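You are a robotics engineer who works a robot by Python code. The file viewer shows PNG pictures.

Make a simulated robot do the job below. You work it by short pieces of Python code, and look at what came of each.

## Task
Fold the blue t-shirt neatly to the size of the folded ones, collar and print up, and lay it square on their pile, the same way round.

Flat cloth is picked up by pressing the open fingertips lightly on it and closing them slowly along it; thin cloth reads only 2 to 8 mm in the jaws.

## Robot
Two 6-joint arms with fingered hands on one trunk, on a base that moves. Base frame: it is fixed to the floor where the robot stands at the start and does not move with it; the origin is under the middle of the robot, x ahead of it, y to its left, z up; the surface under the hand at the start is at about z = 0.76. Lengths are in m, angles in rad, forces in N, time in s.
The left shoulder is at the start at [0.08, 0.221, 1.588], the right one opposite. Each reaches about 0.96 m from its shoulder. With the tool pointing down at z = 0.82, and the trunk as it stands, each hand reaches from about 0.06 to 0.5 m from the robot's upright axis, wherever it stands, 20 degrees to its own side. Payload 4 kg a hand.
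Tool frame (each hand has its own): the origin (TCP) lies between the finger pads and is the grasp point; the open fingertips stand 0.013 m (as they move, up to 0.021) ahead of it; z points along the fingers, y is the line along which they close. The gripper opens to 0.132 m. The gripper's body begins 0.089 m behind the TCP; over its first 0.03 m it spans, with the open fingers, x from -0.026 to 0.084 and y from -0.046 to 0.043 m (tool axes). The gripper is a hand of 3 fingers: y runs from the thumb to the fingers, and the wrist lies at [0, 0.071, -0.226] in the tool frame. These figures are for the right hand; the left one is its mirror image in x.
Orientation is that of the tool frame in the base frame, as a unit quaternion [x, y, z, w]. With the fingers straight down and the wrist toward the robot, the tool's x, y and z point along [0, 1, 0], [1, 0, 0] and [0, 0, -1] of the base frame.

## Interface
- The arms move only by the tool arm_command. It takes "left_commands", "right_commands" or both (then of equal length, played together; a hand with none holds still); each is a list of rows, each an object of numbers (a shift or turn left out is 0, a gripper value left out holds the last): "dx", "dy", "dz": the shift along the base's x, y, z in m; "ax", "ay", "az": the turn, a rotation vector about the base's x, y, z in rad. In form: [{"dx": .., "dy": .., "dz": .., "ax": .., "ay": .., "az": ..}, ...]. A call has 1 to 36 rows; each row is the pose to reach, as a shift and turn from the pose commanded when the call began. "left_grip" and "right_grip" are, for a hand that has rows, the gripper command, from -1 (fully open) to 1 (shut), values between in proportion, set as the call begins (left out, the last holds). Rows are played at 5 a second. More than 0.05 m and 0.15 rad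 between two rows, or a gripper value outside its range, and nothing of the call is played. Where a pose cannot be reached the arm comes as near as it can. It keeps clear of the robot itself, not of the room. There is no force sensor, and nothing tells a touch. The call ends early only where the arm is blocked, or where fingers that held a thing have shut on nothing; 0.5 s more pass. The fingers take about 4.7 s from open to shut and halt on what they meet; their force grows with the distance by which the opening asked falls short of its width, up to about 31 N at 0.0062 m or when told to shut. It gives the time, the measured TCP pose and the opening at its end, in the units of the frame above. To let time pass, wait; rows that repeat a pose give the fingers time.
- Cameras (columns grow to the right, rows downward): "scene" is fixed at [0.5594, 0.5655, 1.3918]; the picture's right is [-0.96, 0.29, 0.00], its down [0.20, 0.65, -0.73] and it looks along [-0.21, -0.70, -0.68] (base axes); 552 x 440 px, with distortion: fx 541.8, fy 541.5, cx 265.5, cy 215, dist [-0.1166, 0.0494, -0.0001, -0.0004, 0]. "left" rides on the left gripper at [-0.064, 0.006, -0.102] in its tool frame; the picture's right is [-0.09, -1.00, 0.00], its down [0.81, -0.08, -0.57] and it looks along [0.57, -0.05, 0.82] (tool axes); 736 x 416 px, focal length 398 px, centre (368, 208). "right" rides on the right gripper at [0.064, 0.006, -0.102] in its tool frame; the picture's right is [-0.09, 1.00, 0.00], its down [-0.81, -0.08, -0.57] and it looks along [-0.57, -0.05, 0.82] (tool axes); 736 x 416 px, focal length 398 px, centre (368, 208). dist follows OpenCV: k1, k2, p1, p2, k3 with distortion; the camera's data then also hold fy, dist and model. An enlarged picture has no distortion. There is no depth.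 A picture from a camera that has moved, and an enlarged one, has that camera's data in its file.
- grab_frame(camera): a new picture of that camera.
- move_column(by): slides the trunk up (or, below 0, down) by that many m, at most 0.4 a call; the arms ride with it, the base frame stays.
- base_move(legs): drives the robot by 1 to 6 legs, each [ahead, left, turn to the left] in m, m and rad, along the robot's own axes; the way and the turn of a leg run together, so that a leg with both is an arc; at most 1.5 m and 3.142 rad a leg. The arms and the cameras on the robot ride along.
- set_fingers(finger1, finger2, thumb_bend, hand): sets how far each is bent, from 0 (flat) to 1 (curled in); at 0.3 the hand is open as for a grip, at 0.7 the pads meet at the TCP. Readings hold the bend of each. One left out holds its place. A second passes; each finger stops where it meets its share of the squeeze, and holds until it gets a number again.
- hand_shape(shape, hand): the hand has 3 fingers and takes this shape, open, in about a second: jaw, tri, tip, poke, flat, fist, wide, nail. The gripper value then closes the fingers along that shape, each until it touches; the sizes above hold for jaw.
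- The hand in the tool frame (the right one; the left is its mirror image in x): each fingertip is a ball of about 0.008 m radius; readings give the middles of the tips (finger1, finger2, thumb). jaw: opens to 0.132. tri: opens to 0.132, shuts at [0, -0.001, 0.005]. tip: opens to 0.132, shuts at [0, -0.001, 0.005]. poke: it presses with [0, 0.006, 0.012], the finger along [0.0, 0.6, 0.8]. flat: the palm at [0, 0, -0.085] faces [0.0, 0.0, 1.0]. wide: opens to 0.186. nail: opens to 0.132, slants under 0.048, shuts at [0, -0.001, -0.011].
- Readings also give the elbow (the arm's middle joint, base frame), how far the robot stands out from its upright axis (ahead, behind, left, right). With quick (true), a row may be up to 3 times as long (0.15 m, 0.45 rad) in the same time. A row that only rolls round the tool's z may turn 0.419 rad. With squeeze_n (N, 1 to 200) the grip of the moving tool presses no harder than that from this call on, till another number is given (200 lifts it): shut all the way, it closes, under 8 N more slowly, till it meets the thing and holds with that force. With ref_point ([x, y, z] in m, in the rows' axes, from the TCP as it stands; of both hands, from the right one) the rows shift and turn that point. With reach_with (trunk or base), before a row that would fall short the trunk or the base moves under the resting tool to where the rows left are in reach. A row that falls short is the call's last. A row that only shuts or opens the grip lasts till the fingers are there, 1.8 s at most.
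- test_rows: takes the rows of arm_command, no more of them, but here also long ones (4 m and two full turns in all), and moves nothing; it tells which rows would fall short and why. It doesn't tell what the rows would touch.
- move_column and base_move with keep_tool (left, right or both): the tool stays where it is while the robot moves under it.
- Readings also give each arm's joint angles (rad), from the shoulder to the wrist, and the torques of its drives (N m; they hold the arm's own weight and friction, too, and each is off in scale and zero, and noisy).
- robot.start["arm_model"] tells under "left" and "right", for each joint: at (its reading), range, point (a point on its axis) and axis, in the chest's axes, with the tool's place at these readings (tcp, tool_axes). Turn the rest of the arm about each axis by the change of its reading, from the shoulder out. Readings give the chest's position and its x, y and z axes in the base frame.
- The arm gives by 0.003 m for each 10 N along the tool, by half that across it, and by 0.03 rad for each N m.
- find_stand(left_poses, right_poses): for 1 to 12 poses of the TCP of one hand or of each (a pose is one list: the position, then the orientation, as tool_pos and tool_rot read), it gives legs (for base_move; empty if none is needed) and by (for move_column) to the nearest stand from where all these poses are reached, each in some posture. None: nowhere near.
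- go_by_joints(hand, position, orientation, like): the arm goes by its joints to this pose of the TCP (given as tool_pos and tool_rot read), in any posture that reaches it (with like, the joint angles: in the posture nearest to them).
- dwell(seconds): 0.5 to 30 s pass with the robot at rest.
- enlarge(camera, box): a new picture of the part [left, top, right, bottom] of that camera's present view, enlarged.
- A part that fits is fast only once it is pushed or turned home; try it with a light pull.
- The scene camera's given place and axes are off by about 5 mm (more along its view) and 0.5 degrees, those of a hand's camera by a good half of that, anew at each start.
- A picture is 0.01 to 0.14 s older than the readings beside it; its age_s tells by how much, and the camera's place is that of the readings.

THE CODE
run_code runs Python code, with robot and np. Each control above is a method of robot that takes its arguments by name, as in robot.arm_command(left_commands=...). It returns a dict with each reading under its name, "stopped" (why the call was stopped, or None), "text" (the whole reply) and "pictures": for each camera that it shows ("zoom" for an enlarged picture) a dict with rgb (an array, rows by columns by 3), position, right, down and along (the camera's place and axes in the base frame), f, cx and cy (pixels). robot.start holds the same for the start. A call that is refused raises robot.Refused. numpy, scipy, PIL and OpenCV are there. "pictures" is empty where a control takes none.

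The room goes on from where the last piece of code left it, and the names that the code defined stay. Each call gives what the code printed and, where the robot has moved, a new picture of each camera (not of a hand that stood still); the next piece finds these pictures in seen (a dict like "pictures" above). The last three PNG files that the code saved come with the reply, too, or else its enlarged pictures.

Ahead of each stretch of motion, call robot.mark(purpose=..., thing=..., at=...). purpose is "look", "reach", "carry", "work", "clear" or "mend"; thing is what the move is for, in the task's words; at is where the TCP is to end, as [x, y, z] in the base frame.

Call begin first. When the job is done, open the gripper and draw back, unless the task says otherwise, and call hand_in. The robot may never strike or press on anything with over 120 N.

Request:
begin()

```text
The code runs in /workdir/runs/start0.
time_s: 0.0
left_tool_pos: [0.6008, 0.2212, 0.9561]
left_tool_rot: [0.707, 0.707, -0.001, -0.001]
left_width: 0.1318
left_shape: jaw
left_bend: [0.3, 0.3, 0.3]
left_fingertips: [[-0.0115, 0.0738, 0.005], [0.0123, 0.0745, 0.005], [0.0, -0.0755, 0.0037]]
left_joint angles: [0.0, 0.724, 0.0, 0.515, 0.0, -1.934, 0.0]
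left_joint torques: [-0.11, 19.37, -0.35, 5.82, 0.07, -0.58, 0.02]
left_elbow: [0.357, 0.221, 1.332]
right_tool_pos: [0.5621, -0.0812, 0.9573]
right_tool_rot: [0.707, 0.707, -0.001, 0.0]
right_width: 0.1318
right_shape: jaw
right_bend: [0.3, 0.3, 0.3]
right_fingertips: [[0.0121, 0.0745, 0.0047], [-0.012, 0.0745, 0.0058], [0.0004, -0.0752, 0.005]]
right_joint angles: [-0.248, 0.595, 0.0, 0.752, 0.176, -2.021, 0.271]
right_joint torques: [-0.43, 17.29, 0.32, 6.29, 0.34, -0.54, -0.2]
right_elbow: [0.314, -0.161, 1.298]
trunk travel left (down, up): [-0.84, 0.0]
robot x, y, heading: [0.0017, -0.0027, 0.003]
stands out: [0.73, 0.29, 0.29, 0.31]
chest position: [0.0055, 0.0006, 1.5874]
chest axes: [[1.0, 0.0, -0.0035], [0.0, 1.0, -0.0004], [0.0035, 0.0004, 1.0]]
at 0 s; pictures: scene, right, left
```

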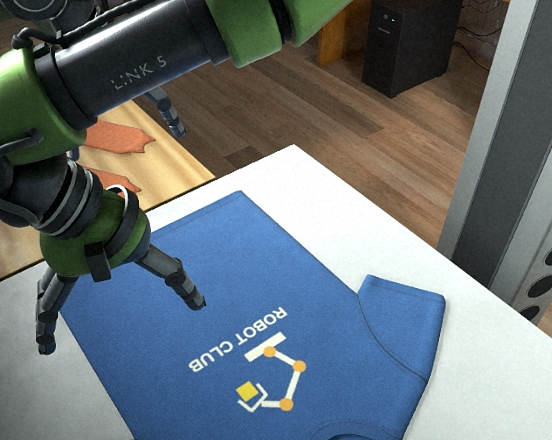

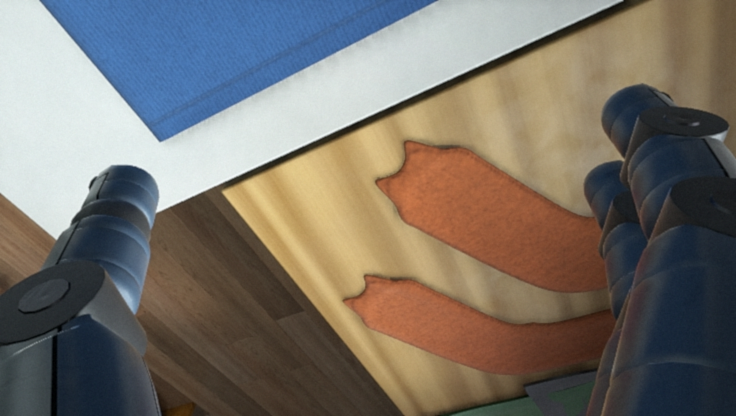

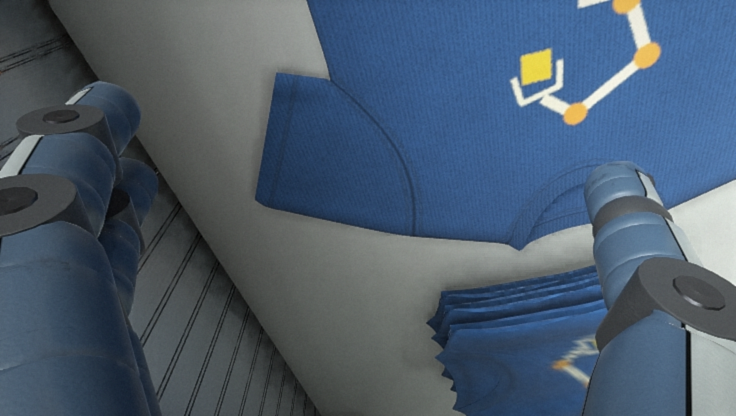

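```python
s=robot.start
for k,v in s.items():
    if k=='pictures':
        for c,p in v.items():
            print(c,{kk:(vv if kk!='rgb' else vv.shape) for kk,vv in p.items()})
    else: print(k,v)
print([m for m in dir(robot) if not m.startswith('_')])
import os; print(os.listdir('.'))
```

```text
stopped None
text time_s: 0.0
left_tool_pos: [0.6008, 0.2212, 0.9561]
left_tool_rot: [0.707, 0.707, -0.001, -0.001]
left_width: 0.1318
left_shape: jaw
left_bend: [0.3, 0.3, 0.3]
left_fingertips: [[-0.0115, 0.0738, 0.005], [0.0123, 0.0745, 0.005], [0.0, -0.0755, 0.0037]]
left_joint angles: [0.0, 0.724, 0.0, 0.515, 0.0, -1.934, 0.0]
left_joint torques: [-0.11, 19.37, -0.35, 5.82, 0.07, -0.58, 0.02]
left_elbow: [0.357, 0.221, 1.332]
right_tool_pos: [0.5621, -0.0812, 0.9573]
right_tool_rot: [0.707, 0.707, -0.001, 0.0]
right_width: 0.1318
right_shape: jaw
right_bend: [0.3, 0.3, 0.3]
right_fingertips: [[0.0121, 0.0745, 0.0047], [-0.012, 0.0745, 0.0058], [0.0004, -0.0752, 0.005]]
right_joint angles: [-0.248, 0.595, 0.0, 0.752, 0.176, -2.021, 0.271]
right_joint torques: [-0.43, 17.29, 0.32, 6.29, 0.34, -0.54, -0.2]
right_elbow: [0.314, -0.161, 1.298]
trunk travel left (down, up): [-0.84, 0.0]
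robot x, y, heading: [0.0017, -0.0027, 0.003]
stands out: [0.73, 0.29, 0.29, 0.31]
chest position: [0.0055, 0.0006, 1.5874]
chest axes: [[1.0, 0.0, -0.0035], [0.0, 1.0, -0.0004], [0.0035, 0.0004, 1.0]]
time_s 0.0
left_tool_pos [0.6008, 0.2212, 0.9561]
left_tool_rot [0.707, 0.707, -0.001, -0.001]
left_width 0.1318
left_shape jaw
left_bend [0.3, 0.3, 0.3]
left_fingertips [[-0.0115, 0.0738, 0.005], [0.0123, 0.0745, 0.005], [0.0, -0.0755, 0.0037]]
left_joint angles [0.0, 0.724, 0.0, 0.515, 0.0, -1.934, 0.0]
left_joint torques [-0.11, 19.37, -0.35, 5.82, 0.07, -0.58, 0.02]
left_elbow [0.357, 0.221, 1.332]
right_tool_pos [0.5621, -0.0812, 0.9573]
right_tool_rot [0.707, 0.707, -0.001, 0.0]
right_width 0.1318
right_shape jaw
right_bend [0.3, 0.3, 0.3]
right_fingertips [[0.0121, 0.0745, 0.0047], [-0.012, 0.0745, 0.0058], [0.0004, -0.0752, 0.005]]
right_joint angles [-0.248, 0.595, 0.0, 0.752, 0.176, -2.021, 0.271]
right_joint torques [-0.43, 17.29, 0.32, 6.29, 0.34, -0.54, -0.2]
right_elbow [0.314, -0.161, 1.298]
trunk travel left (down, up) [-0.84, 0.0]
robot x, y, heading [0.0017, -0.0027, 0.003]
stands out [0.73, 0.29, 0.29, 0.31]
chest position [0.0055, 0.0006, 1.5874]
chest axes [[1.0, 0.0, -0.0035], [0.0, 1.0, -0.0004], [0.0035, 0.0004, 1.0]]
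scene {'position': array([0.5594, 0.5655, 1.3918]), 'right': array([-0.9567,  0.2909,  0.    ]), 'down': array([ 0.199 ,  0.6545, -0.7294]), 'along': array([-0.2122, -0.6978, -0.6841]), 'f': 541.8, 'cx': 265.5, 'cy': 215.0, 'fy': 541.5, 'dist': array([-1.166e-01,  4.940e-02, -1.000e-04, -4.000e-04,  0.000e+00]), 'model': 'radial', 'age_s': 0.094, 'rgb': (440, 552, 3)}
right {'position': array([ 0.5683, -0.017 ,  1.0588]), 'right': array([ 9.957e-01, -9.200e-02, -8.000e-04]), 'down': array([-0.0748, -0.815 ,  0.5746]), 'along': array([-0.0535, -0.5721, -0.8185]), 'f': 398.3, 'cx': 368.0, 'cy': 208.0, 'age_s': 0.047, 'rgb': (416, 736, 3)}
left {'position': array([0.6075, 0.157 , 1.0582]), 'right': array([-9.956e-01, -9.390e-02,  3.000e-04]), 'down': array([-0.0765,  0.8135,  0.5765]), 'along': array([-0.0544,  0.5739, -0.8171]), 'f': 398.3, 'cx': 368.0, 'cy': 208.0, 'age_s': 0.036, 'rgb': (416, 736, 3)}
arm_model {'left': {'at': [-0.00017, 0.72361, 0.0, 0.51487, -0.00017, -1.93417, 0.0], 'range': [[-1.8675, 1.8675], [-1.15192, 2.16421], [0.0, 0.0], [0.03491, 2.56563], [-2.86234, 2.86234], [-2.00713, 2.00713], [-3.00197, 3.00197]], 'point': [[0.0741, 0.2202, 0.1041], [0.0745, 0.2202, 0.0005], [0.1493, 0.2202, -0.0836], [0.3521, 0.2203, -0.2544], [0.4434, 0.2203, -0.3257], [0.6635, 0.2203, -0.4008], [0.6188, 0.2203, -0.4547]], 'axis': [[-0.0035, -0.0004, 1.0], [-0.0001, -1.0, -0.0004], [0.0, 0.0, 0.0], [-0.0001, -1.0, -0.0004], [-0.9464, 0.0, 0.323], [-0.0001, -1.0, -0.0005], [0.6382, -0.0005, 0.7699]], 'slides': [False, False, False, False, False, False, False], 'tcp': [0.5942, 0.2204, -0.6268], 'tool_axes': [[0.0001, 1.0, 0.0005], [1.0, -0.0001, 0.006], [0.006, 0.0005, -1.0]]}, 'right': {'at': [-0.24871, 0.59463, 0.0, 0.75189, 0.1761, -2.02144, 0.27088], 'range': [[-1.8675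, 1.8675], [-1.15192, 2.16421], [0.0, 0.0], [0.03491, 2.56563], [-2.86234, 2.86234], [-2.00713, 2.00713], [-3.00197, 3.00197]], 'point': [[0.0741, -0.2215, 0.1039], [0.0745, -0.2214, 0.0003], [0.1359, -0.2059, -0.0927], [0.3096, -0.1619, -0.2882], [0.405, -0.1377, -0.3492], [0.625, -0.0819, -0.4001], [0.5803, -0.0819, -0.454]], 'axis': [[0.0035, 0.0004, -1.0], [0.2461, -0.9692, 0.0005], [0.0, 0.0, 0.0], [0.2461, -0.9692, 0.0005], [0.9457, 0.24, -0.219], [0.2051, -0.9638, -0.1704], [-0.6387, 0.0001, -0.7695]], 'slides': [False, False, False, False, False, False, False], 'tcp': [0.5555, -0.0819, -0.6261], 'tool_axes': [[0.0007, 1.0, -0.0004], [1.0, -0.0007, 0.0053], [0.0053, -0.0004, -1.0]]}}
['Refused', 'start']
['now.json', '.link', '.new', '.mark', '.shown', 'printed.txt', 'pics']
at 0 s; pictures: none, as the robot has not moved
```

```python
import cv2, numpy as np
from PIL import Image
from scipy.spatial.transform import Rotation as R
def proj(p,P):
    P=np.asarray(P,float); d=P-np.asarray(p['position'])
    z=d@np.asarray(p['along']); x=d@np.asarray(p['right'])/z; y=d@np.asarray(p['down'])/z
    if 'dist' in p and p['dist'] is not None:
        k1,k2,p1,p2,k3=p['dist']; r2=x*x+y*y; f=1+k1*r2+k2*r2*r2+k3*r2**3
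        x,y=x*f+2*p1*x*y+p2*(r2+2*x*x), y*f+p1*(r2+2*y*y)+2*p2*x*y
    u=p['cx']+p['f']*x; v=p['cy']+p.get('fy',p['f'])*y
    u=np.where(z>0.01,u,-1e4)
    return np.stack([u,v],-1)
def ray(p,uv):
    u,v=uv; x=(u-p['cx'])/p['f']; y=(v-p['cy'])/p.get('fy',p['f'])
    if 'dist' in p and p['dist'] is not None:
        K=np.array([[p['f'],0,p['cx']],[0,p.get('fy',p['f']),p['cy']],[0,0,1]])
        x,y=cv2.undistortPoints(np.array([[[u,v]]],float),K,np.array(p['dist']))[0,0]
    d=np.asarray(p['along'])+x*np.asarray(p['right'])+y*np.asarray(p['down'])
    return d/np.linalg.norm(d)
def onz(p,uv,z=0.76):
    d=ray(p,uv); o=np.asarray(p['position']); return o+d*(z-o[2])/d[2]
def tri(obs):
    A=np.zeros((3,3));b=np.zeros(3)
    for p,uv in obs:
        d=ray(p,uv);M=np.eye(3)-np.outer(d,d);A+=M;b+=M@np.asarray(p['position'])
    X=np.linalg.solve(A,b)
    return X,[np.round(proj(p,X)-uv,1) for p,uv in obs]
def top(p,z=0.76,xr=(0.0,1.1),yr=(-0.5,0.9),s=700,grid=True):
    # picture: up = +x, left = +y
    H=int((xr[1]-xr[0])*s);W=int((yr[1]-yr[0])*s)
    X=xr[1]-np.arange(H)/s;Y=yr[1]-np.arange(W)/s
    P=np.stack(np.broadcast_arrays(X[:,None],Y[None,:],z),-1)
    uv=proj(p,P).astype(np.float32)
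    im=cv2.remap(np.ascontiguousarray(p['rgb']),uv[...,0],uv[...,1],cv2.INTER_LINEAR)
    if grid: im=drawgrid(im,xr,yr,s)
    return im
def drawgrid(im,xr,yr,s,st=0.1):
    im=im.copy()
    for x in np.arange(np.ceil(xr[0]/st-1e-6)*st,xr[1]+1e-6,st):
        r=int(round((xr[1]-x)*s)); 
        cv2.line(im,(0,r),(im.shape[1],r),(255,90,90),1); cv2.putText(im,'%.2f'%x,(2,r-2),0,0.4,(255,255,0),1)
    for y in np.arange(np.ceil(yr[0]/st-1e-6)*st,yr[1]+1e-6,st):
        c=int(round((yr[1]-y)*s)); 
        cv2.line(im,(c,0),(c,im.shape[0]),(255,90,90),1); cv2.putText(im,'%.2f'%y,(c+2,12),0,0.4,(255,255,0),1)
    return im
def save(im,n): Image.fromarray(im).save(n)
P0=robot.start['pictures']
for c in P0: save(top(P0[c]),f'top_{c}.png')
```

```text
at 0 s; pictures: top_scene.png, top_right.png, top_left.png
```

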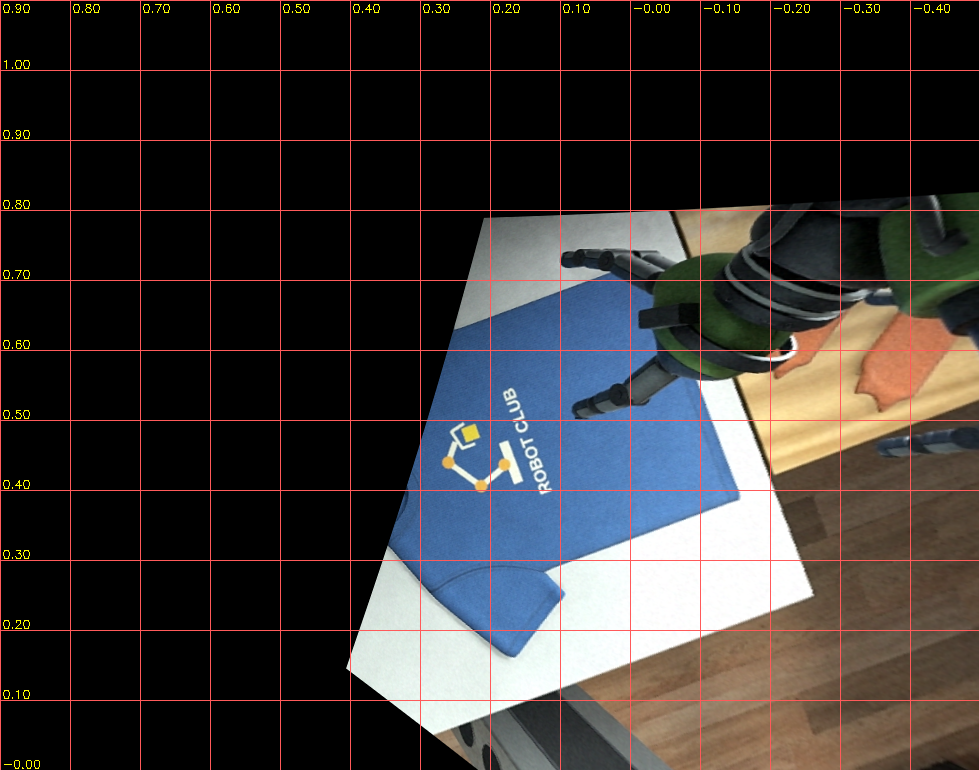

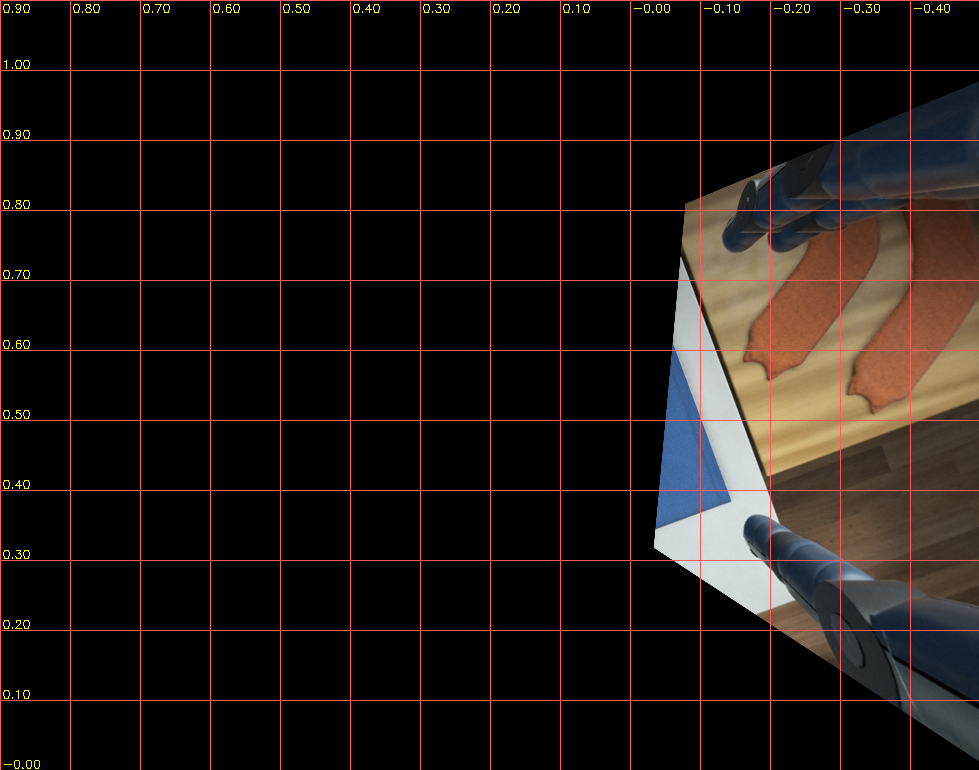

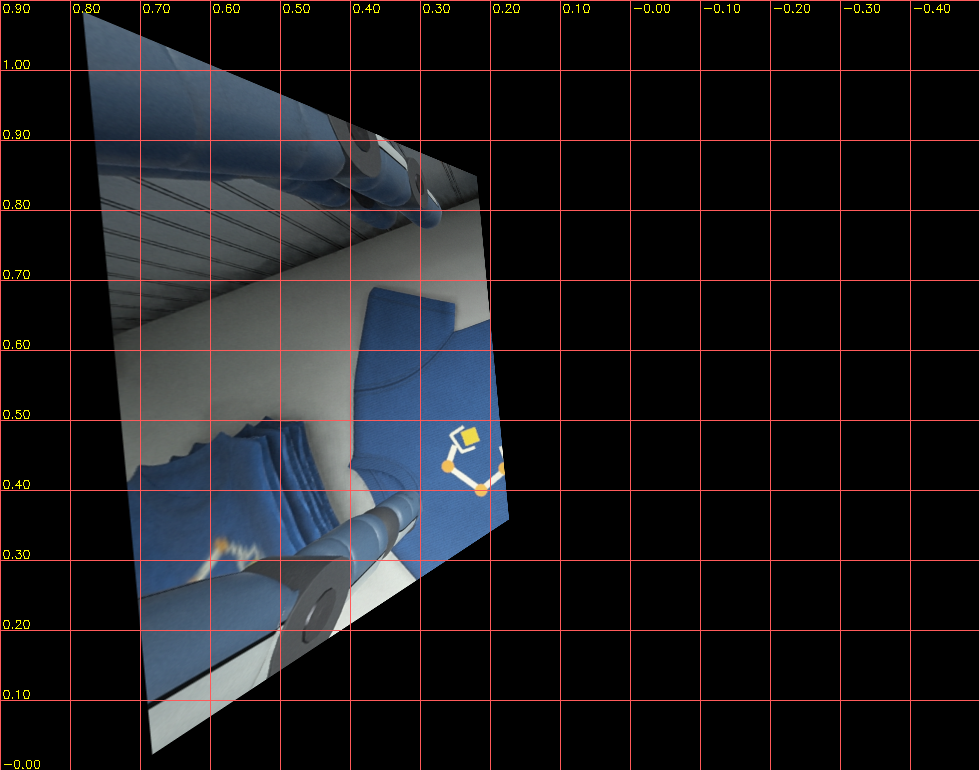

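```python
z1=robot.enlarge(camera='left',box=[400,200,736,416])
z2=robot.enlarge(camera='scene',box=[300,240,552,440])
z3=robot.enlarge(camera='left',box=[220,40,560,280])
print(z1['text'])
```

```text
1.93 times; it has an f, cx and cy of its own
at 0 s; pictures: 002_zoom.png, 003_zoom.png, 004_zoom.png
```

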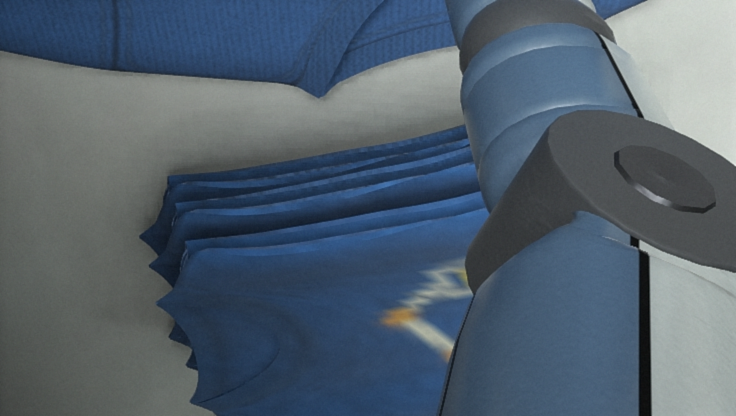

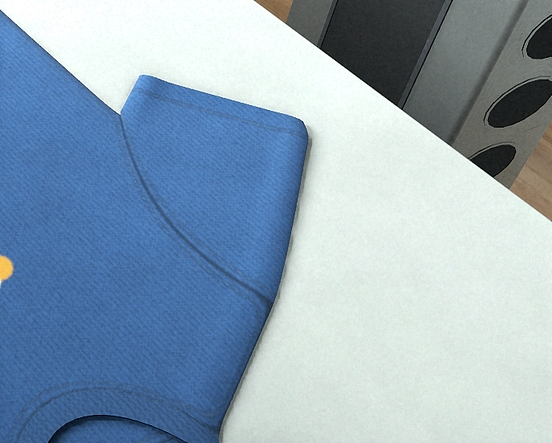

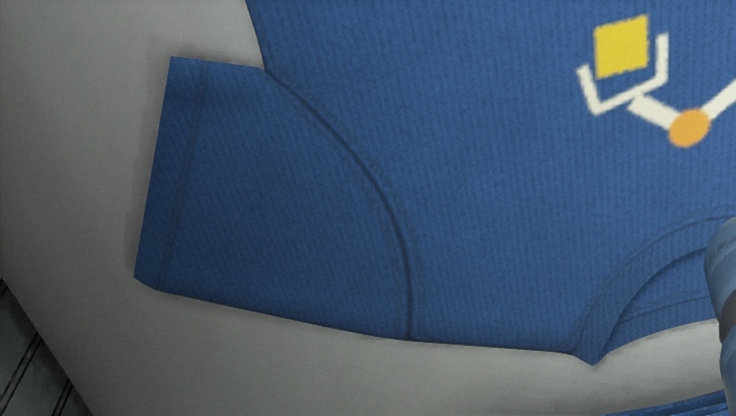

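```python
S,Lc,Rc=P0['scene'],P0['left'],P0['right']
print('hem near',tri([(S,(241,190)),(Rc,(161,142))]))
print('table corner wood',tri([(S,(215,177)),(Rc,(222,189))]))
print('yellow',tri([(S,(248,392)),(Lc,(536,67))]))
print('j1',tri([(S,(286.5,405)),(Lc,(575,113))]))
print('j2',tri([(S,(299.5,367)),(Lc,(648,55))]))
for z in (0.76,):
  for n,p,uv in [('tc',S,(294,144)),('te',S,(551,340)),('tr',S,(0,280)),('far1',Lc,(50,0)),('far2',Lc,(318,415)),
    ('hemN',S,(241,190)),('hemN',Rc,(161,142)),('sideN',Rc,(40,0)),('hem',Rc,(440,0)),('pitN',S,(358,291)),('cuffN1',S,(368,274)),('cuffN2',S,(445,296)),('shN',S,(427,379)),('neckN',S,(402,432)),
    ('sideF',S,(62,313)),('sideF2',S,(134,439)),('pitF',Lc,(331,79)),('cuffF1',Lc,(276,72)),('cuffF2',Lc,(255,200)),('shF',Lc,(414,236)),('neckF',Lc,(520,250))]:
    X=onz(p,uv,z); th=np.radians(20); 
    print(n,X.round(3),'u,v=',round(X[0]*np.cos(th)+X[1]*np.sin(th),3),round(-X[0]*np.sin(th)+X[1]*np.cos(th),3))
```

```text
hem near (array([ 0.39066471, -0.1405476 ,  0.77093502]), [array([-0.5,  0.7]), array([-1.4,  1.1])])
table corner wood (array([ 0.42682977, -0.18651811,  0.7733572 ]), [array([-0.5,  0.6]), array([-1.3,  1. ])])
yellow (array([0.47896523, 0.22950533, 0.76005297]), [array([ 1.2, -1.1]), array([-3. ,  0.5])])
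j1 (array([0.43744585, 0.26089738, 0.76060812]), [array([ 1.3, -1.4]), array([-3.5,  0.5])])
j2 (array([0.4036519 , 0.21397423, 0.76158348]), [array([ 1.3, -1.8]), array([-5.1,  1.2])])
tc [ 0.249 -0.26   0.76 ] u,v= 0.145 -0.329
te [0.054 0.284 0.76 ] u,v= 0.148 0.249
tr [ 0.8   -0.058  0.76 ] u,v= 0.732 -0.328
far1 [0.816 0.217 0.76 ] u,v= 0.841 -0.075
far2 [0.625 0.738 0.76 ] u,v= 0.84 0.48
hemN [ 0.386 -0.154  0.76 ] u,v= 0.31 -0.277
hemN [ 0.386 -0.144  0.76 ] u,v= 0.313 -0.268
sideN [ 0.345 -0.036  0.76 ] u,v= 0.312 -0.152
hem [ 0.613 -0.061  0.76 ] u,v= 0.555 -0.266
pitN [0.28 0.12 0.76] u,v= 0.304 0.017
cuffN1 [0.251 0.094 0.76 ] u,v= 0.268 0.002
cuffN2 [0.159 0.168 0.76 ] u,v= 0.207 0.103
shN [0.252 0.283 0.76 ] u,v= 0.334 0.179
neckN [0.317 0.338 0.76 ] u,v= 0.414 0.21
sideF [0.707 0.034 0.76 ] u,v= 0.676 -0.21
sideF2 [0.63  0.252 0.76 ] u,v= 0.678 0.022
pitF [0.626 0.252 0.76 ] u,v= 0.675 0.022
cuffF1 [0.667 0.25  0.76 ] u,v= 0.712 0.007
cuffF2 [0.69  0.367 0.76 ] u,v= 0.774 0.109
shF [0.54  0.395 0.76 ] u,v= 0.643 0.187
neckF [0.433 0.403 0.76 ] u,v= 0.545 0.231
at 0 s; pictures: none, as the robot has not moved
```

```python
z1=robot.enlarge(camera='left',box=[490,150,650,260])
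z2=robot.enlarge(camera='scene',box=[300,350,440,440])
z3=robot.enlarge(camera='right',box=[100,60,300,170])
```

```text
at 0 s; pictures: 005_zoom.png, 006_zoom.png, 007_zoom.png
```

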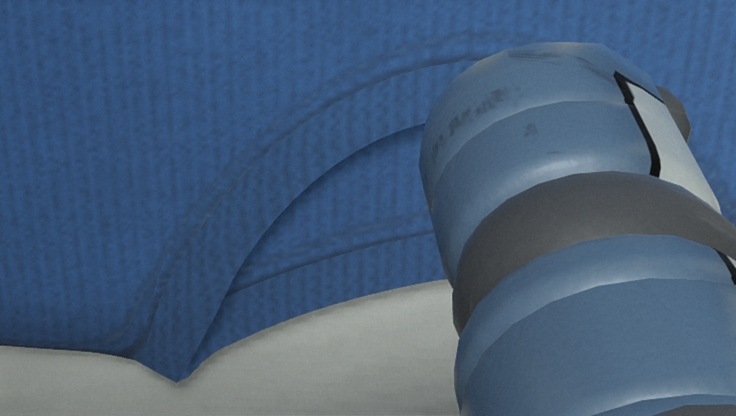

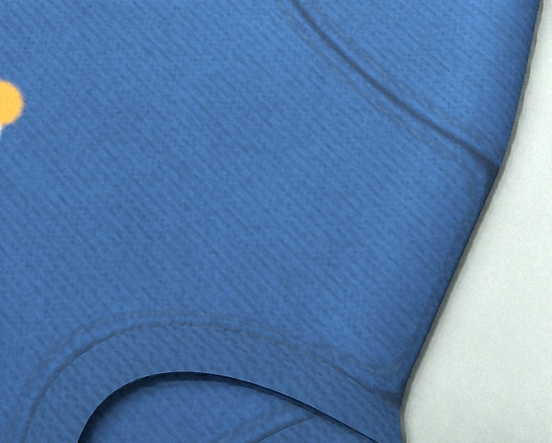

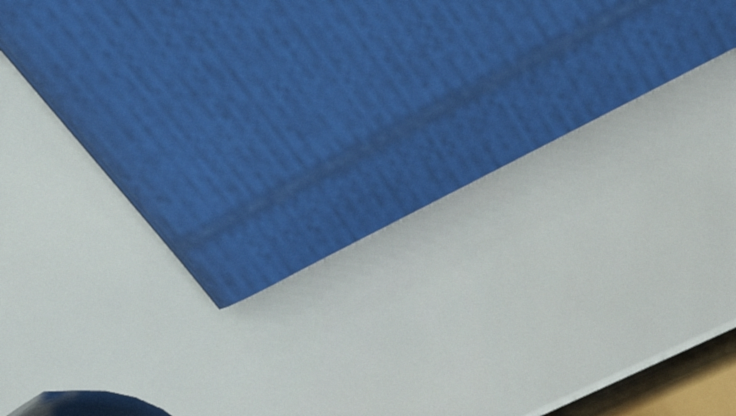

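```python
import time
from scipy.optimize import least_squares
AM=robot.start['arm_model']
def fk(h,q):
    m=AM[h]; T=np.eye(4); pts=[]
    for i in range(7):
        a=np.array(m['axis'][i]); p=np.array(m['point'][i])
        pts.append(T[:3,:3]@p+T[:3,3])
        if np.linalg.norm(a)<.5: continue
        a=a/np.linalg.norm(a)
        Rm=R.from_rotvec(a*(q[i]-m['at'][i])).as_matrix(); A=np.eye(4);A[:3,:3]=Rm;A[:3,3]=p-Rm@p
        T=T@A
    return T[:3,:3]@np.array(m['tcp'])+T[:3,3], T[:3,:3]@np.array(m['tool_axes']).T, np.array(pts)
IDX=[0,1,3,4,5,6]
def ik(h,pos,Rm,chest,q0=None):
    # chest=(x,y,z,heading)
    Rz=R.from_euler('z',chest[3]).as_matrix(); p=Rz.T@(np.asarray(pos)-np.array(chest[:3])); Rt=Rz.T@Rm
    rg=np.array(AM[h]['range'])[IDX]
    q0=np.array(AM[h]['at'] if q0 is None else q0)[IDX]; q0=np.clip(q0,rg[:,0]+1e-3,rg[:,1]-1e-3)
    def full(x):
        q=np.zeros(7);q[IDX]=x;return q
    def f(x):
        a,b,_=fk(h,full(x)); return np.r_[a-p,0.2*R.from_matrix(b@Rt.T).as_rotvec()]
    r=least_squares(f,q0,bounds=(rg[:,0],rg[:,1]),max_nfev=40,xtol=1e-5,ftol=1e-5)
    return full(r.x),np.linalg.norm(r.fun)
TH=np.radians(20)
U=np.array([np.cos(TH),np.sin(TH),0]);V=np.array([-np.sin(TH),np.cos(TH),0]);Z=np.array([0,0,1.])
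def W(u,v,z): return u*U+v*V+z*Z
def uvz(X): X=np.asarray(X); return np.array([X@U,X@V,X[2]])
R0=np.array([[0,1,0],[1,0,0],[0,0,-1.]]).T
def ori(yaw,tilt=0,roll=0):
    # yaw (deg, from table's u) of tool y; tilt>0: fingers point toward +tool y (deg); roll about horizontal tool y
    return R.from_euler('z',TH+np.radians(yaw)).as_matrix()@R.from_euler('x',np.radians(roll)).as_matrix()@R.from_euler('y',-np.radians(tilt)).as_matrix()@R0
t=time.time()
for cz in (1.587,1.45,1.3):
  print('chest',cz)
  for yaw in (0,45,90,135,-45,-90,-135):
    row=''
    for u in np.arange(0.2,0.91,0.05):
        q,e=ik('left',W(u,0.2,0.77),ori(yaw),(0,0,cz,TH)); row+='o' if e<2e-3 else '.'
    print(yaw,row)
print(time.time()-t)
```

```text
chest 1.587
0 ooooo..........
45 ooooo..........
90 oooooo.........
135 ooooooo........
-45 ooooo..........
-90 oooooo.........
-135 ooooooo........
chest 1.45
0 .......o.......
45 oooooooo.......
90 ooooooooo......
135 oooooooooo.....
-45 o...oooo.......
-90 ooooooooo......
-135 oooooooooo.....
chest 1.3
0 ...............
45 .........o.....
90 ooooooooooo....
135 oooooooooooo...
-45 ...............
-90 ...oooooooo....
-135 oooooooooooo...
5.31373143196106
at 0 s; pictures: none, as the robot has not moved
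```

```python
def ikbest(h,pos,Rm,chest,yawhint=None):
    best=None
    for j7 in (0,1.5,-1.5,2.8,-2.8):
        q0=np.array(AM[h]['at']); q0[6]=j7; q0[4]=0; q0[0]=0
        q,e=ik(h,pos,Rm,chest,q0)
        if best is None or e<best[1]: best=(q,e)
        if e<1e-3: break
    return best
for cz in (1.587,1.5,1.42,1.35):
  print('chest',cz, ' u=0.2..0.9')
  for yaw in (0,30,60,90,120,150,180,-150,-120,-90,-60,-30):
    row='';qq=None
    for u in np.arange(0.2,0.91,0.05):
        q,e=ikbest('left',W(u,0.2,0.77),ori(yaw),(0,0,cz,TH)); row+='o' if e<2e-3 else '.'
        if abs(u-0.55)<.01: qq=q
    print('%5d'%yaw,row,qq.round(2))
```

```text
chest 1.587  u=0.2..0.9
    0 ooooo.......... [-0.04  0.61  0.    0.21  0.03 -1.32  0.03]
   30 ooooo.......... [ 0.02  0.6   0.    0.21 -2.82  1.27 -2.81]
   60 oooooo......... [ 0.06  0.58  0.    0.21 -2.54  1.15 -2.52]
   90 oooooo......... [ 0.09  0.56  0.    0.21 -2.28  0.95 -2.25]
  120 ooooooo........ [ 0.08  0.53  0.    0.21 -2.05  0.69 -1.99]
  150 oooooooo....... [ 0.04  0.51  0.    0.21 -1.84  0.36 -1.73]
  180 oooooooo....... [-0.05  0.58  0.    0.03  0.39  0.08  2.79]
 -150 ooooooo........ [-0.13  0.51  0.    0.21  1.87  0.42  1.78]
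 -120 ooooooo........ [-0.17  0.53  0.    0.21  2.09  0.74  2.03]
  -90 oooooo......... [-0.17  0.56  0.    0.21  2.33  0.99  2.29]
  -60 ooooo.......... [-0.15  0.58  0.    0.21  2.59  1.17  2.56]
  -30 ooooo.......... [-0.1   0.6   0.    0.21 -0.27 -1.28 -0.28]
chest 1.5  u=0.2..0.9
    0 ooooooo........ [-0.04  0.71  0.    0.21  0.02 -1.57  0.03]
   30 ooooooo........ [ 0.03  0.71  0.    0.21 -2.83  1.52 -2.76]
   60 oooooooo....... [ 0.08  0.63  0.    0.34  0.56 -1.44  0.76]
   90 oooooooo....... [ 0.11  0.4   0.    0.75  0.72 -1.32  1.21]
  120 ooooooooo...... [ 0.09  0.26  0.    0.96  0.75 -1.03  1.67]
  150 oooooooooo..... [ 0.04  0.17  0.    1.09  0.55 -0.72  2.26]
  180 oooooo...o..... [-0.06  0.14  0.    1.12 -0.1  -0.57 -3.  ]
 -150 oooooooooo..... [-0.13  0.18  0.    1.07 -0.6  -0.76 -2.14]
 -120 ooooooooo...... [-0.18  0.28  0.    0.93 -0.75 -1.08 -1.59]
  -90 oooooooo....... [-0.19  0.43  0.    0.7  -0.7  -1.35 -1.14]
  -60 oooooooo....... [-0.16  0.69  0.    0.21  2.61  1.41  2.48]
  -30 ooooooo........ [-0.1   0.71  0.    0.21 -0.26 -1.53 -0.33]
chest 1.42  u=0.2..0.9
    0 .......o....... [-0.04  0.54  0.    0.76  0.03 -2.01  0.04]
   30 .......o....... [ 0.03  0.49  0.    0.85  0.34 -1.96  0.52]
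   60 ooooooooo...... [ 0.08  0.4   0.    1.    0.58 -1.8   0.99]
   90 oooooooooo..... [ 0.11  0.28  0.    1.17  0.69 -1.55  1.42]
  120 oooooooooo..... [ 0.09  0.17  0.    1.32  0.67 -1.24  1.86]
  150 ooooooooooo.... [ 0.04  0.1   0.    1.42  0.43 -0.95  2.43]
  180 oooo........... [-0.07  0.07  0.    1.45 -0.11 -0.83 -3.  ]
 -150 ooooooooooo.... [-0.13  0.11  0.    1.41 -0.49 -0.99 -2.32]
 -120 oooooooooo..... [-0.18  0.19  0.    1.3  -0.68 -1.29 -1.79]
  -90 oooooooooo..... [-0.19  0.3   0.    1.14 -0.68 -1.6  -1.35]
  -60 ...oooooo...... [-0.16  0.42  0.    0.97 -0.54 -1.84 -0.91]
  -30 .......o....... [-0.1   0.5   0.    0.83 -0.29 -1.98 -0.45]
chest 1.35  u=0.2..0.9
    0 ............... [-0.04  0.87  0.    0.27  0.03 -2.01  0.04]
   30 ............... [ 0.01  0.41  0.    1.12 -2.76  2.01 -2.5 ]
   60 .......ooo..... [ 0.08  0.36  0.    1.27  0.62 -1.99  1.12]
   90 ooooooooooo.... [ 0.11  0.26  0.    1.41  0.7  -1.72  1.56]
  120 ooooooooooo.... [ 0.09  0.16  0.    1.54  0.63 -1.41  1.99]
  150 oooooooooooo... [ 0.04  0.08  0.    1.64  0.39 -1.14  2.52]
  180 oooo........... [-0.08  0.06  0.    1.67 -0.11 -1.03 -3.  ]
 -150 oooooooooooo... [-0.13  0.09  0.    1.63 -0.44 -1.17 -2.43]
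 -120 ooooooooooo.... [-0.18  0.17  0.    1.53 -0.65 -1.46 -1.92]
  -90 oooooooooo..... [-0.19  0.28  0.    1.39 -0.7  -1.77 -1.49]
  -60 ........oo..... [-0.16  0.37  0.    1.25  2.55  2.01  2.09]
  -30 ............... [-0.1   0.77  0.    0.46 -0.29 -2.01 -0.46]
at 0 s; pictures: none, as the robot has not moved
```

```python
robot.mark(purpose='reach',thing='blue t-shirt',at=[0.49,0.41,0.956])
r=robot.base_move(legs=[[0,0,0.346]])
print(r['text'])
```

```text
time_s: 1.7
left_tool_pos: [0.4895, 0.413, 0.9564]
left_tool_rot: [0.574, 0.819, -0.001, 0.0]
left_width: 0.1318
left_shape: jaw
left_bend: [0.3, 0.3, 0.3]
left_fingertips: [[-0.0115, 0.0738, 0.005], [0.0123, 0.0745, 0.005], [0.0, -0.0755, 0.0037]]
left_joint angles: [0.0, 0.728, 0.0, 0.508, 0.0, -1.932, 0.0]
left_joint torques: [0.05, 19.09, -0.23, 5.77, 0.01, -0.68, 0.11]
left_elbow: [0.261, 0.33, 1.333]
right_tool_pos: [0.557, 0.1156, 0.9571]
right_tool_rot: [0.574, 0.819, -0.002, 0.0]
right_width: 0.1318
right_shape: jaw
right_bend: [0.3, 0.3, 0.3]
right_fingertips: [[0.0121, 0.0745, 0.0047], [-0.012, 0.0745, 0.0058], [0.0004, -0.0752, 0.005]]
right_joint angles: [-0.248, 0.599, 0.0, 0.745, 0.175, -2.019, 0.271]
right_joint torques: [-0.85, 17.3, -0.49, 6.34, 0.44, -0.63, -0.14]
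right_elbow: [0.351, -0.044, 1.299]
trunk travel left (down, up): [-0.84, 0.0]
robot x, y, heading: [-0.0022, -0.0047, 0.349]
stands out: [0.73, 0.29, 0.29, 0.31]
chest position: [0.0058, 0.0013, 1.5874]
chest axes: [[0.9394, 0.3427, -0.0037], [-0.3427, 0.9395, 0.0004], [0.0036, 0.0009, 1.0]]
at 2 s; pictures: scene, right, left
```

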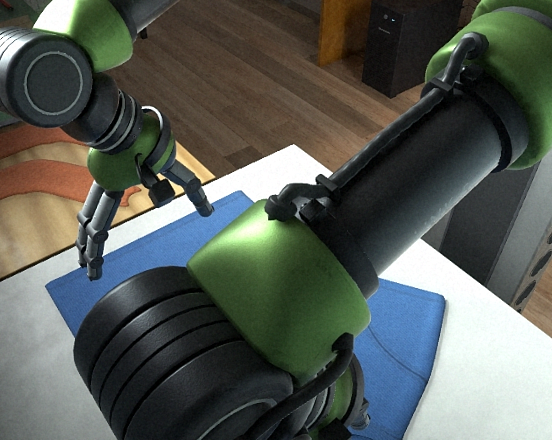

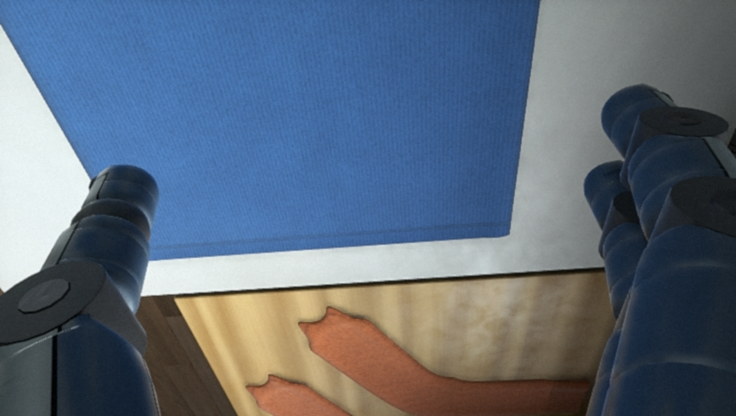

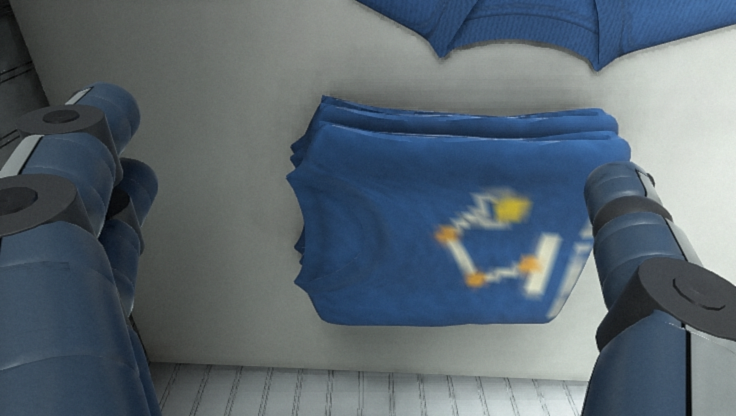

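```python
P1=dict(seen)
zz=robot.enlarge(camera='left',box=[270,80,650,340])['pictures']['zoom']
L1=P1['left']
for n,a,b in [('orange',(560,366),(447,235)),('collar tip',(437,356),(286,178)),('yellow?',(590,345),(512,209))]:
    X,e=tri([(Lc,a),(L1,b)]); print(n,uvz(X).round(3),e)
X,e=tri([(Lc,(520,250)),(L1,(442,58))]); print('neckF',uvz(X).round(3),e)
X,e=tri([(S,(46,286)),(P1['right'],(510,236))]); print('hemF',uvz(X).round(3),e)
def topuv(p,z=0.76,ur=(0.1,0.9),vr=(-0.4,0.7),s=900,grid=True,st=0.1):
    H=int((ur[1]-ur[0])*s);Wd=int((vr[1]-vr[0])*s)
    uu=ur[1]-np.arange(H)/s;vv=vr[1]-np.arange(Wd)/s
    P=uu[:,None,None]*U+vv[None,:,None]*V+z*Z
    uv=proj(p,P).astype(np.float32)
    im=cv2.remap(np.ascontiguousarray(p['rgb']),uv[...,0],uv[...,1],cv2.INTER_LINEAR)
    return drawgrid(im,ur,vr,s,st) if grid else im
save(topuv(L1,0.82,(0.25,0.7),(0.2,0.65),1800,st=0.05),'a.png')
save(topuv(P1['right'],0.765,(0.2,0.8),(-0.4,0.0),1400,st=0.05),'b.png')
save(np.ascontiguousarray(zz['rgb']),'c.png')
```

```text
orange [0.528 0.345 0.818] [array([-0.8, -0.1]), array([1. , 0.2])]
collar tip [0.65  0.309 0.811] [array([-2.7,  1.2]), array([ 4.3, -0.5])]
yellow? [0.496 0.31  0.825] [array([7.2, 1.5]), array([-8.5, -2.7])]
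neckF [0.547 0.228 0.763] [array([-1.2,  0.1]), array([1.5, 0.1])]
hemF [ 0.677 -0.26   0.773] [array([-0.1, -0.1]), array([-0.1, -0.3])]
at 2 s; pictures: a.png, b.png, c.png
```

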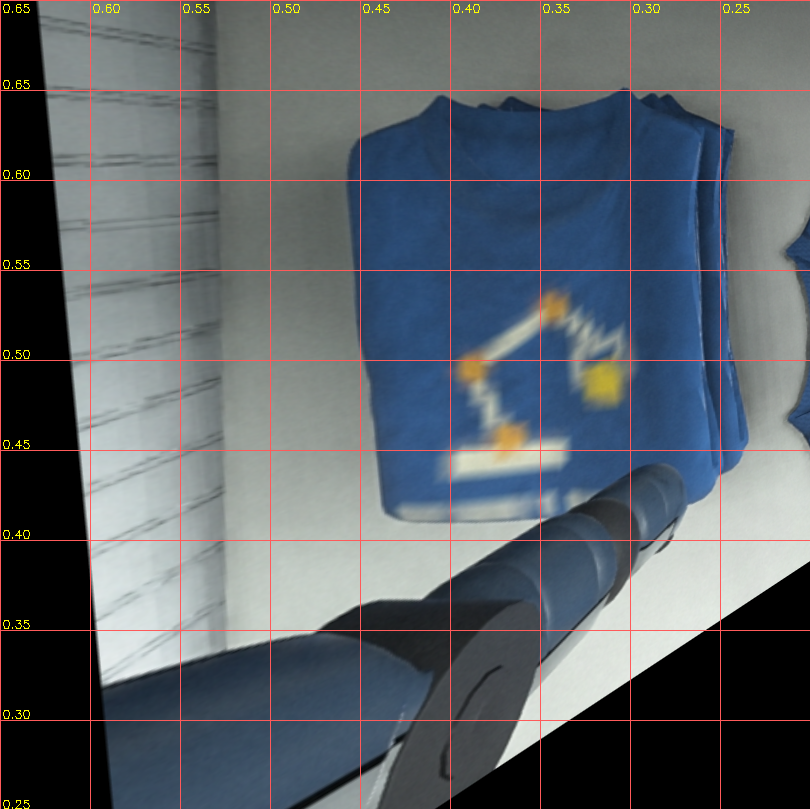

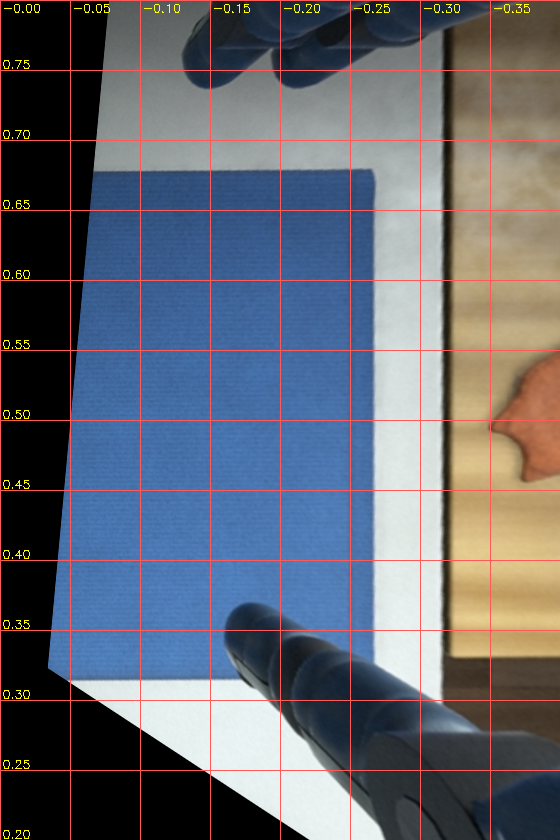

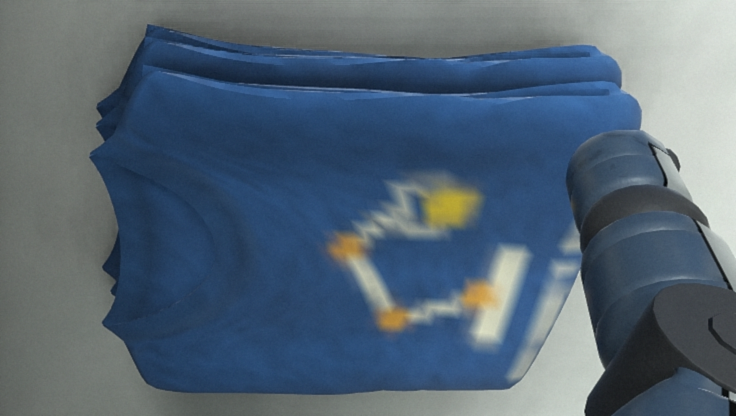

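```python
for n,uv in [('neckF',(442,58)),('neckN',(597,72)),('sh',(357,1)),('shN',(735,27))]: print(n,uvz(onz(L1,uv,0.764)).round(3))
from scipy.spatial.transform import Slerp
from scipy.interpolate import PchipInterpolator
last=r
CMD={}
def sync(r,hands=('left','right')):
    for h in hands: CMD[h]=(np.array(r[h+'_tool_pos']),R.from_quat(r[h+'_tool_rot']).as_matrix())
sync(r)
def chest_of(r):
    c=r['chest position']; return (c[0],c[1],c[2],r['robot x, y, heading'][2])
def path(keys,n,ease=True):
    # keys: rows of (u,v,z,yaw,tilt,roll); smooth curve through them, n rows
    K=np.array([list(k)+[0]*(6-len(k)) for k in keys],float)
    d=np.maximum(np.linalg.norm(np.diff(K[:,:3],axis=0),axis=1)/0.05,np.linalg.norm(np.radians(np.diff(K[:,3:],axis=0)),axis=1)/0.15)+1e-6
    t=np.r_[0,np.cumsum(d)]/d.sum()
    s=np.arange(1,n+1)/n
    if ease:
        a=min(0.25,2.5/n); vm=1/(1-a)
        s=np.where(s<a,vm*s*s/(2*a),np.where(s>1-a,1-vm*(1-s)**2/(2*a),vm*(s-a/2)))
    return PchipInterpolator(t,K)(s)
def poses(K): return [(W(*k[:3]),ori(*k[3:6])) for k in K]
def rows(h,ps):
    p0,Rr=CMD[h]; out=[]
    for p,Rm in ps:
        d=p-p0; a=R.from_matrix(Rm@Rr.T).as_rotvec()
        out.append(dict(dx=float(d[0]),dy=float(d[1]),dz=float(d[2]),ax=float(a[0]),ay=float(a[1]),az=float(a[2])))
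    return out
def sim(h,K,chest,q0,every=3):
    q=np.array(q0,float);out=[]
    for i,(p,Rm) in enumerate(poses(K)):
        q,e=ik(h,p,Rm,chest,q); out.append(q)
        if i%every==0 or i==len(K)-1 or e>2e-3: print(h,np.round(K[i],3),q[IDX].round(2),'ERR %.3f'%e if e>2e-3 else '')
    return q
def cur(h):
    p,Rm=CMD[h]; M=R.from_euler('z',-TH).as_matrix()@Rm@R0.T
    yaw,roll,mt=R.from_matrix(M).as_euler('ZXY',degrees=True)
    return np.r_[uvz(p),yaw,-mt,roll]
print(cur('left'),cur('right'))
np.set_printoptions(suppress=True,linewidth=160)
ch=chest_of(r)
KL=path([cur('left'),(0.592,0.183,0.93,163)],24); KR=path([cur('right'),(0.592,-0.244,0.93,-165)],24)
qL=sim('left',KL,ch,r['left_joint angles'],4); qR=sim('right',KR,ch,r['right_joint angles'],4)
ch2=(ch[0],ch[1],ch[2]-0.1,ch[3])
for h,v,y,q in (('left',0.183,163,qL),('right',-0.244,-165,qR)):
    sim(h,path([(0.592,v,0.78,y),(0.62,v,0.95,y),(0.68,v,1.19,y),(0.45,v,0.93,y),(0.28,v,0.78,y)],24),ch2,q,4)
```

```text
neckF [0.548 0.228 0.764]
neckN [0.433 0.227 0.764]
sh [0.611 0.197 0.764]
shN [0.352 0.188 0.764]
[ 0.60123386  0.22067419  0.9564     -0.04969271 -0.09382826 -0.06575992] [ 0.56294632 -0.08187675  0.9571     -0.04953118 -0.18765658 -0.13151953]
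left [ 0.601  0.22   0.956  1.467 -0.093 -0.065] [ 0.    0.77  0.4   0.02 -1.88  0.02] 
left [ 0.6    0.214  0.952 28.389 -0.077 -0.054] [ 0.05  0.71  0.52  0.3  -1.86  0.44] 
left [ 0.598  0.207  0.947 58.724 -0.06  -0.042] [ 0.09  0.56  0.76  0.56 -1.75  0.92] 
left [ 0.596  0.2    0.942 89.059 -0.043 -0.03 ] [ 0.1   0.42  0.98  0.69 -1.52  1.38] 
left [  0.594   0.193   0.937 119.394  -0.025  -0.018] [ 0.07  0.29  1.16  0.67 -1.2   1.84] 
left [  0.593   0.186   0.932 149.729  -0.008  -0.005] [ 0.    0.2   1.26  0.43 -0.89  2.44] 
left [  0.592   0.183   0.93  163.      0.      0.   ] [-0.04  0.19  1.28  0.23 -0.81  2.78] 
right [ 0.563 -0.083  0.957 -1.584 -0.186 -0.13 ] [-0.24  0.62  0.69  0.19 -1.99  0.29] 
right [  0.568  -0.11    0.952 -28.82   -0.155  -0.109] [-0.14  0.55  0.79  0.42 -1.92  0.67] 
right [  0.573  -0.14    0.947 -59.508  -0.12   -0.084] [-0.04  0.45  0.95  0.61 -1.75  1.08] 
right [  0.579  -0.17    0.942 -90.197  -0.085  -0.06 ] [ 0.04  0.35  1.09  0.7  -1.5   1.46] 
right [   0.584   -0.201    0.937 -120.885   -0.05    -0.035] [ 0.08  0.26  1.21  0.67 -1.21  1.86] 
right [   0.59    -0.231    0.932 -151.574   -0.015   -0.011] [ 0.09  0.2   1.28  0.47 -0.92  2.37] 
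right [   0.592   -0.244    0.93  -165.       0.       0.   ] [ 0.09  0.19  1.28  0.3  -0.83  2.66] 
left [  0.593   0.183   0.789 163.      0.      0.   ] [-0.04  0.22  1.11  0.27 -0.67  2.73] 
left [  0.62    0.183   0.951 163.      0.      0.   ] [-0.03  0.25  1.55  0.19 -1.13  2.86] 
left [  0.673   0.183   1.164 163.      0.      0.   ] [-0.03  0.59  1.69  0.17 -1.59  2.94] 
left [  0.634   0.183   1.135 163.      0.      0.   ] [-0.03  0.46  1.81  0.17 -1.59  2.94] 
left [  0.48    0.183   0.961 163.      0.      0.   ] [-0.05 -0.11  2.01  0.17 -1.22  2.89] 
left [  0.343   0.183   0.832 163.      0.      0.   ] [-0.08 -0.48  1.92  0.2  -0.77  2.83] 
left [  0.28    0.183   0.78  163.      0.      0.   ] [-0.12 -0.59  1.82  0.22 -0.55  2.82] 
right [   0.593   -0.244    0.789 -165.       0.       0.   ] [ 0.09  0.23  1.11  0.35 -0.7   2.59] 
right [   0.62    -0.244    0.951 -165.       0.       0.   ] [ 0.08  0.25  1.55  0.24 -1.15  2.77] 
right [   0.673   -0.244    1.164 -165.       0.       0.   ] [ 0.08  0.59  1.68  0.21 -1.6   2.89] 
right [   0.634   -0.244    1.135 -165.       0.       0.   ] [ 0.08  0.46  1.81  0.22 -1.6   2.88] 
right [   0.48    -0.244    0.961 -165.       0.       0.   ] [ 0.12 -0.11  2.01  0.26 -1.25  2.76] 
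right [   0.343   -0.244    0.832 -165.       0.       0.   ] [ 0.21 -0.48  1.92  0.4  -0.85  2.5 ] 
right [   0.28    -0.244    0.78  -165.       0.       0.   ] [ 0.3  -0.58  1.82  0.56 -0.7   2.25]
at 2 s; pictures: none, as the robot has not moved
```

```python
def g(w): return float(np.clip(1-2*w/0.132,-1,1))
def brief(r):
    print('t',r['time_s'],'stopped',r['stopped'],'chest',r['chest position'],r['robot x, y, heading'])
    for h in ('left','right'):
        print(h,uvz(r[h+'_tool_pos']).round(4),'cmd',uvz(CMD[h][0]).round(4),'w',r[h+'_width'],r[h+'_bend'],r[h+'_fingertips'],'\n   q',r[h+'_joint angles'],'tau',r[h+'_joint torques'])
def go(KL=None,KR=None,gl=None,gr=None,**kw):
    global last
    a={}
    if KL is not None:
        pl=poses(KL); a['left_commands']=rows('left',pl)
        if gl is not None: a['left_grip']=gl
    if KR is not None:
        pr=poses(KR); a['right_commands']=rows('right',pr)
        if gr is not None: a['right_grip']=gr
    r=robot.arm_command(**a,**kw); last=r
    if r['stopped']: sync(r); print(r['text'])
    else:
        if KL is not None: CMD['left']=pl[-1]
        if KR is not None: CMD['right']=pr[-1]
    brief(r); return r
KR=path([cur('right'),(0.596,-0.244,0.93,-165)],24)
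print(robot.test_rows(left_commands=rows('left',poses(KL)),right_commands=rows('right',poses(KR)))['text'])
robot.mark(purpose='reach',thing='blue t-shirt',at=W(0.592,0.183,0.83).tolist())
r=go(KL,KR,g(0.055),g(0.055))
P2=r['pictures']
if not r['stopped']:
    r=robot.move_column(by=-0.1); sync(r); last=r; brief(r)
```

```text
every row is in reach
left fingertips at the last pose, as now bent (base frame): [[0.417, 0.382, 0.927], [0.418, 0.358, 0.927], [0.566, 0.378, 0.928]]
right fingertips at the last pose, as now bent (base frame): [[0.588, -0.078, 0.926], [0.574, -0.058, 0.926], [0.703, 0.017, 0.927]]
t 7.9 stopped None chest [0.0037, 0.0011, 1.5874] [-0.0022, -0.0046, 0.349]
left [0.5893 0.1832 0.9313] cmd [0.592 0.183 0.93 ] w 0.0547 [0.53, 0.53, 0.53] [[-0.0116, 0.0348, 0.0046], [0.0118, 0.0353, 0.0055], [0.0005, -0.0357, 0.0047]] 
   q [-0.038, 0.173, 0.0, 1.314, 0.225, -0.819, 2.789] tau [0.22, 13.3, -0.2, 6.85, 0.24, 0.26, -0.07]
right [ 0.5939 -0.2439  0.9308] cmd [ 0.596 -0.244  0.93 ] w 0.0538 [0.54, 0.54, 0.54] [[0.0124, 0.0343, 0.005], [-0.0117, 0.0342, 0.0048], [-0.0002, -0.0359, 0.0033]] 
   q [0.094, 0.19, 0.0, 1.292, 0.307, -0.838, 2.656] tau [-0.79, 12.58, -0.5, 6.82, 0.28, 0.51, -0.14]
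t 9.7 stopped None chest [0.0039, 0.0012, 1.4869] [-0.0022, -0.0046, 0.349]
left [0.5894 0.1838 0.8328] cmd [0.5894 0.1838 0.8328] w 0.0547 [0.53, 0.53, 0.53] [[-0.0116, 0.0348, 0.0046], [0.0118, 0.0353, 0.0055], [0.0005, -0.0357, 0.0047]] 
   q [-0.038, 0.171, 0.0, 1.323, 0.223, -0.824, 2.789] tau [0.01, 12.1, -0.1, 7.16, 0.11, 0.32, 0.04]
right [ 0.5947 -0.2437  0.8316] cmd [ 0.5947 -0.2437  0.8316] w 0.0538 [0.54, 0.54, 0.54] [[0.0124, 0.0343, 0.005], [-0.0117, 0.0342, 0.0048], [-0.0002, -0.0359, 0.0033]] 
   q [0.093, 0.19, 0.0, 1.295, 0.305, -0.841, 2.658] tau [-0.49, 11.7, -0.22, 7.28, 0.31, 0.57, -0.21]
at 10 s; pictures: scene, right, left
```

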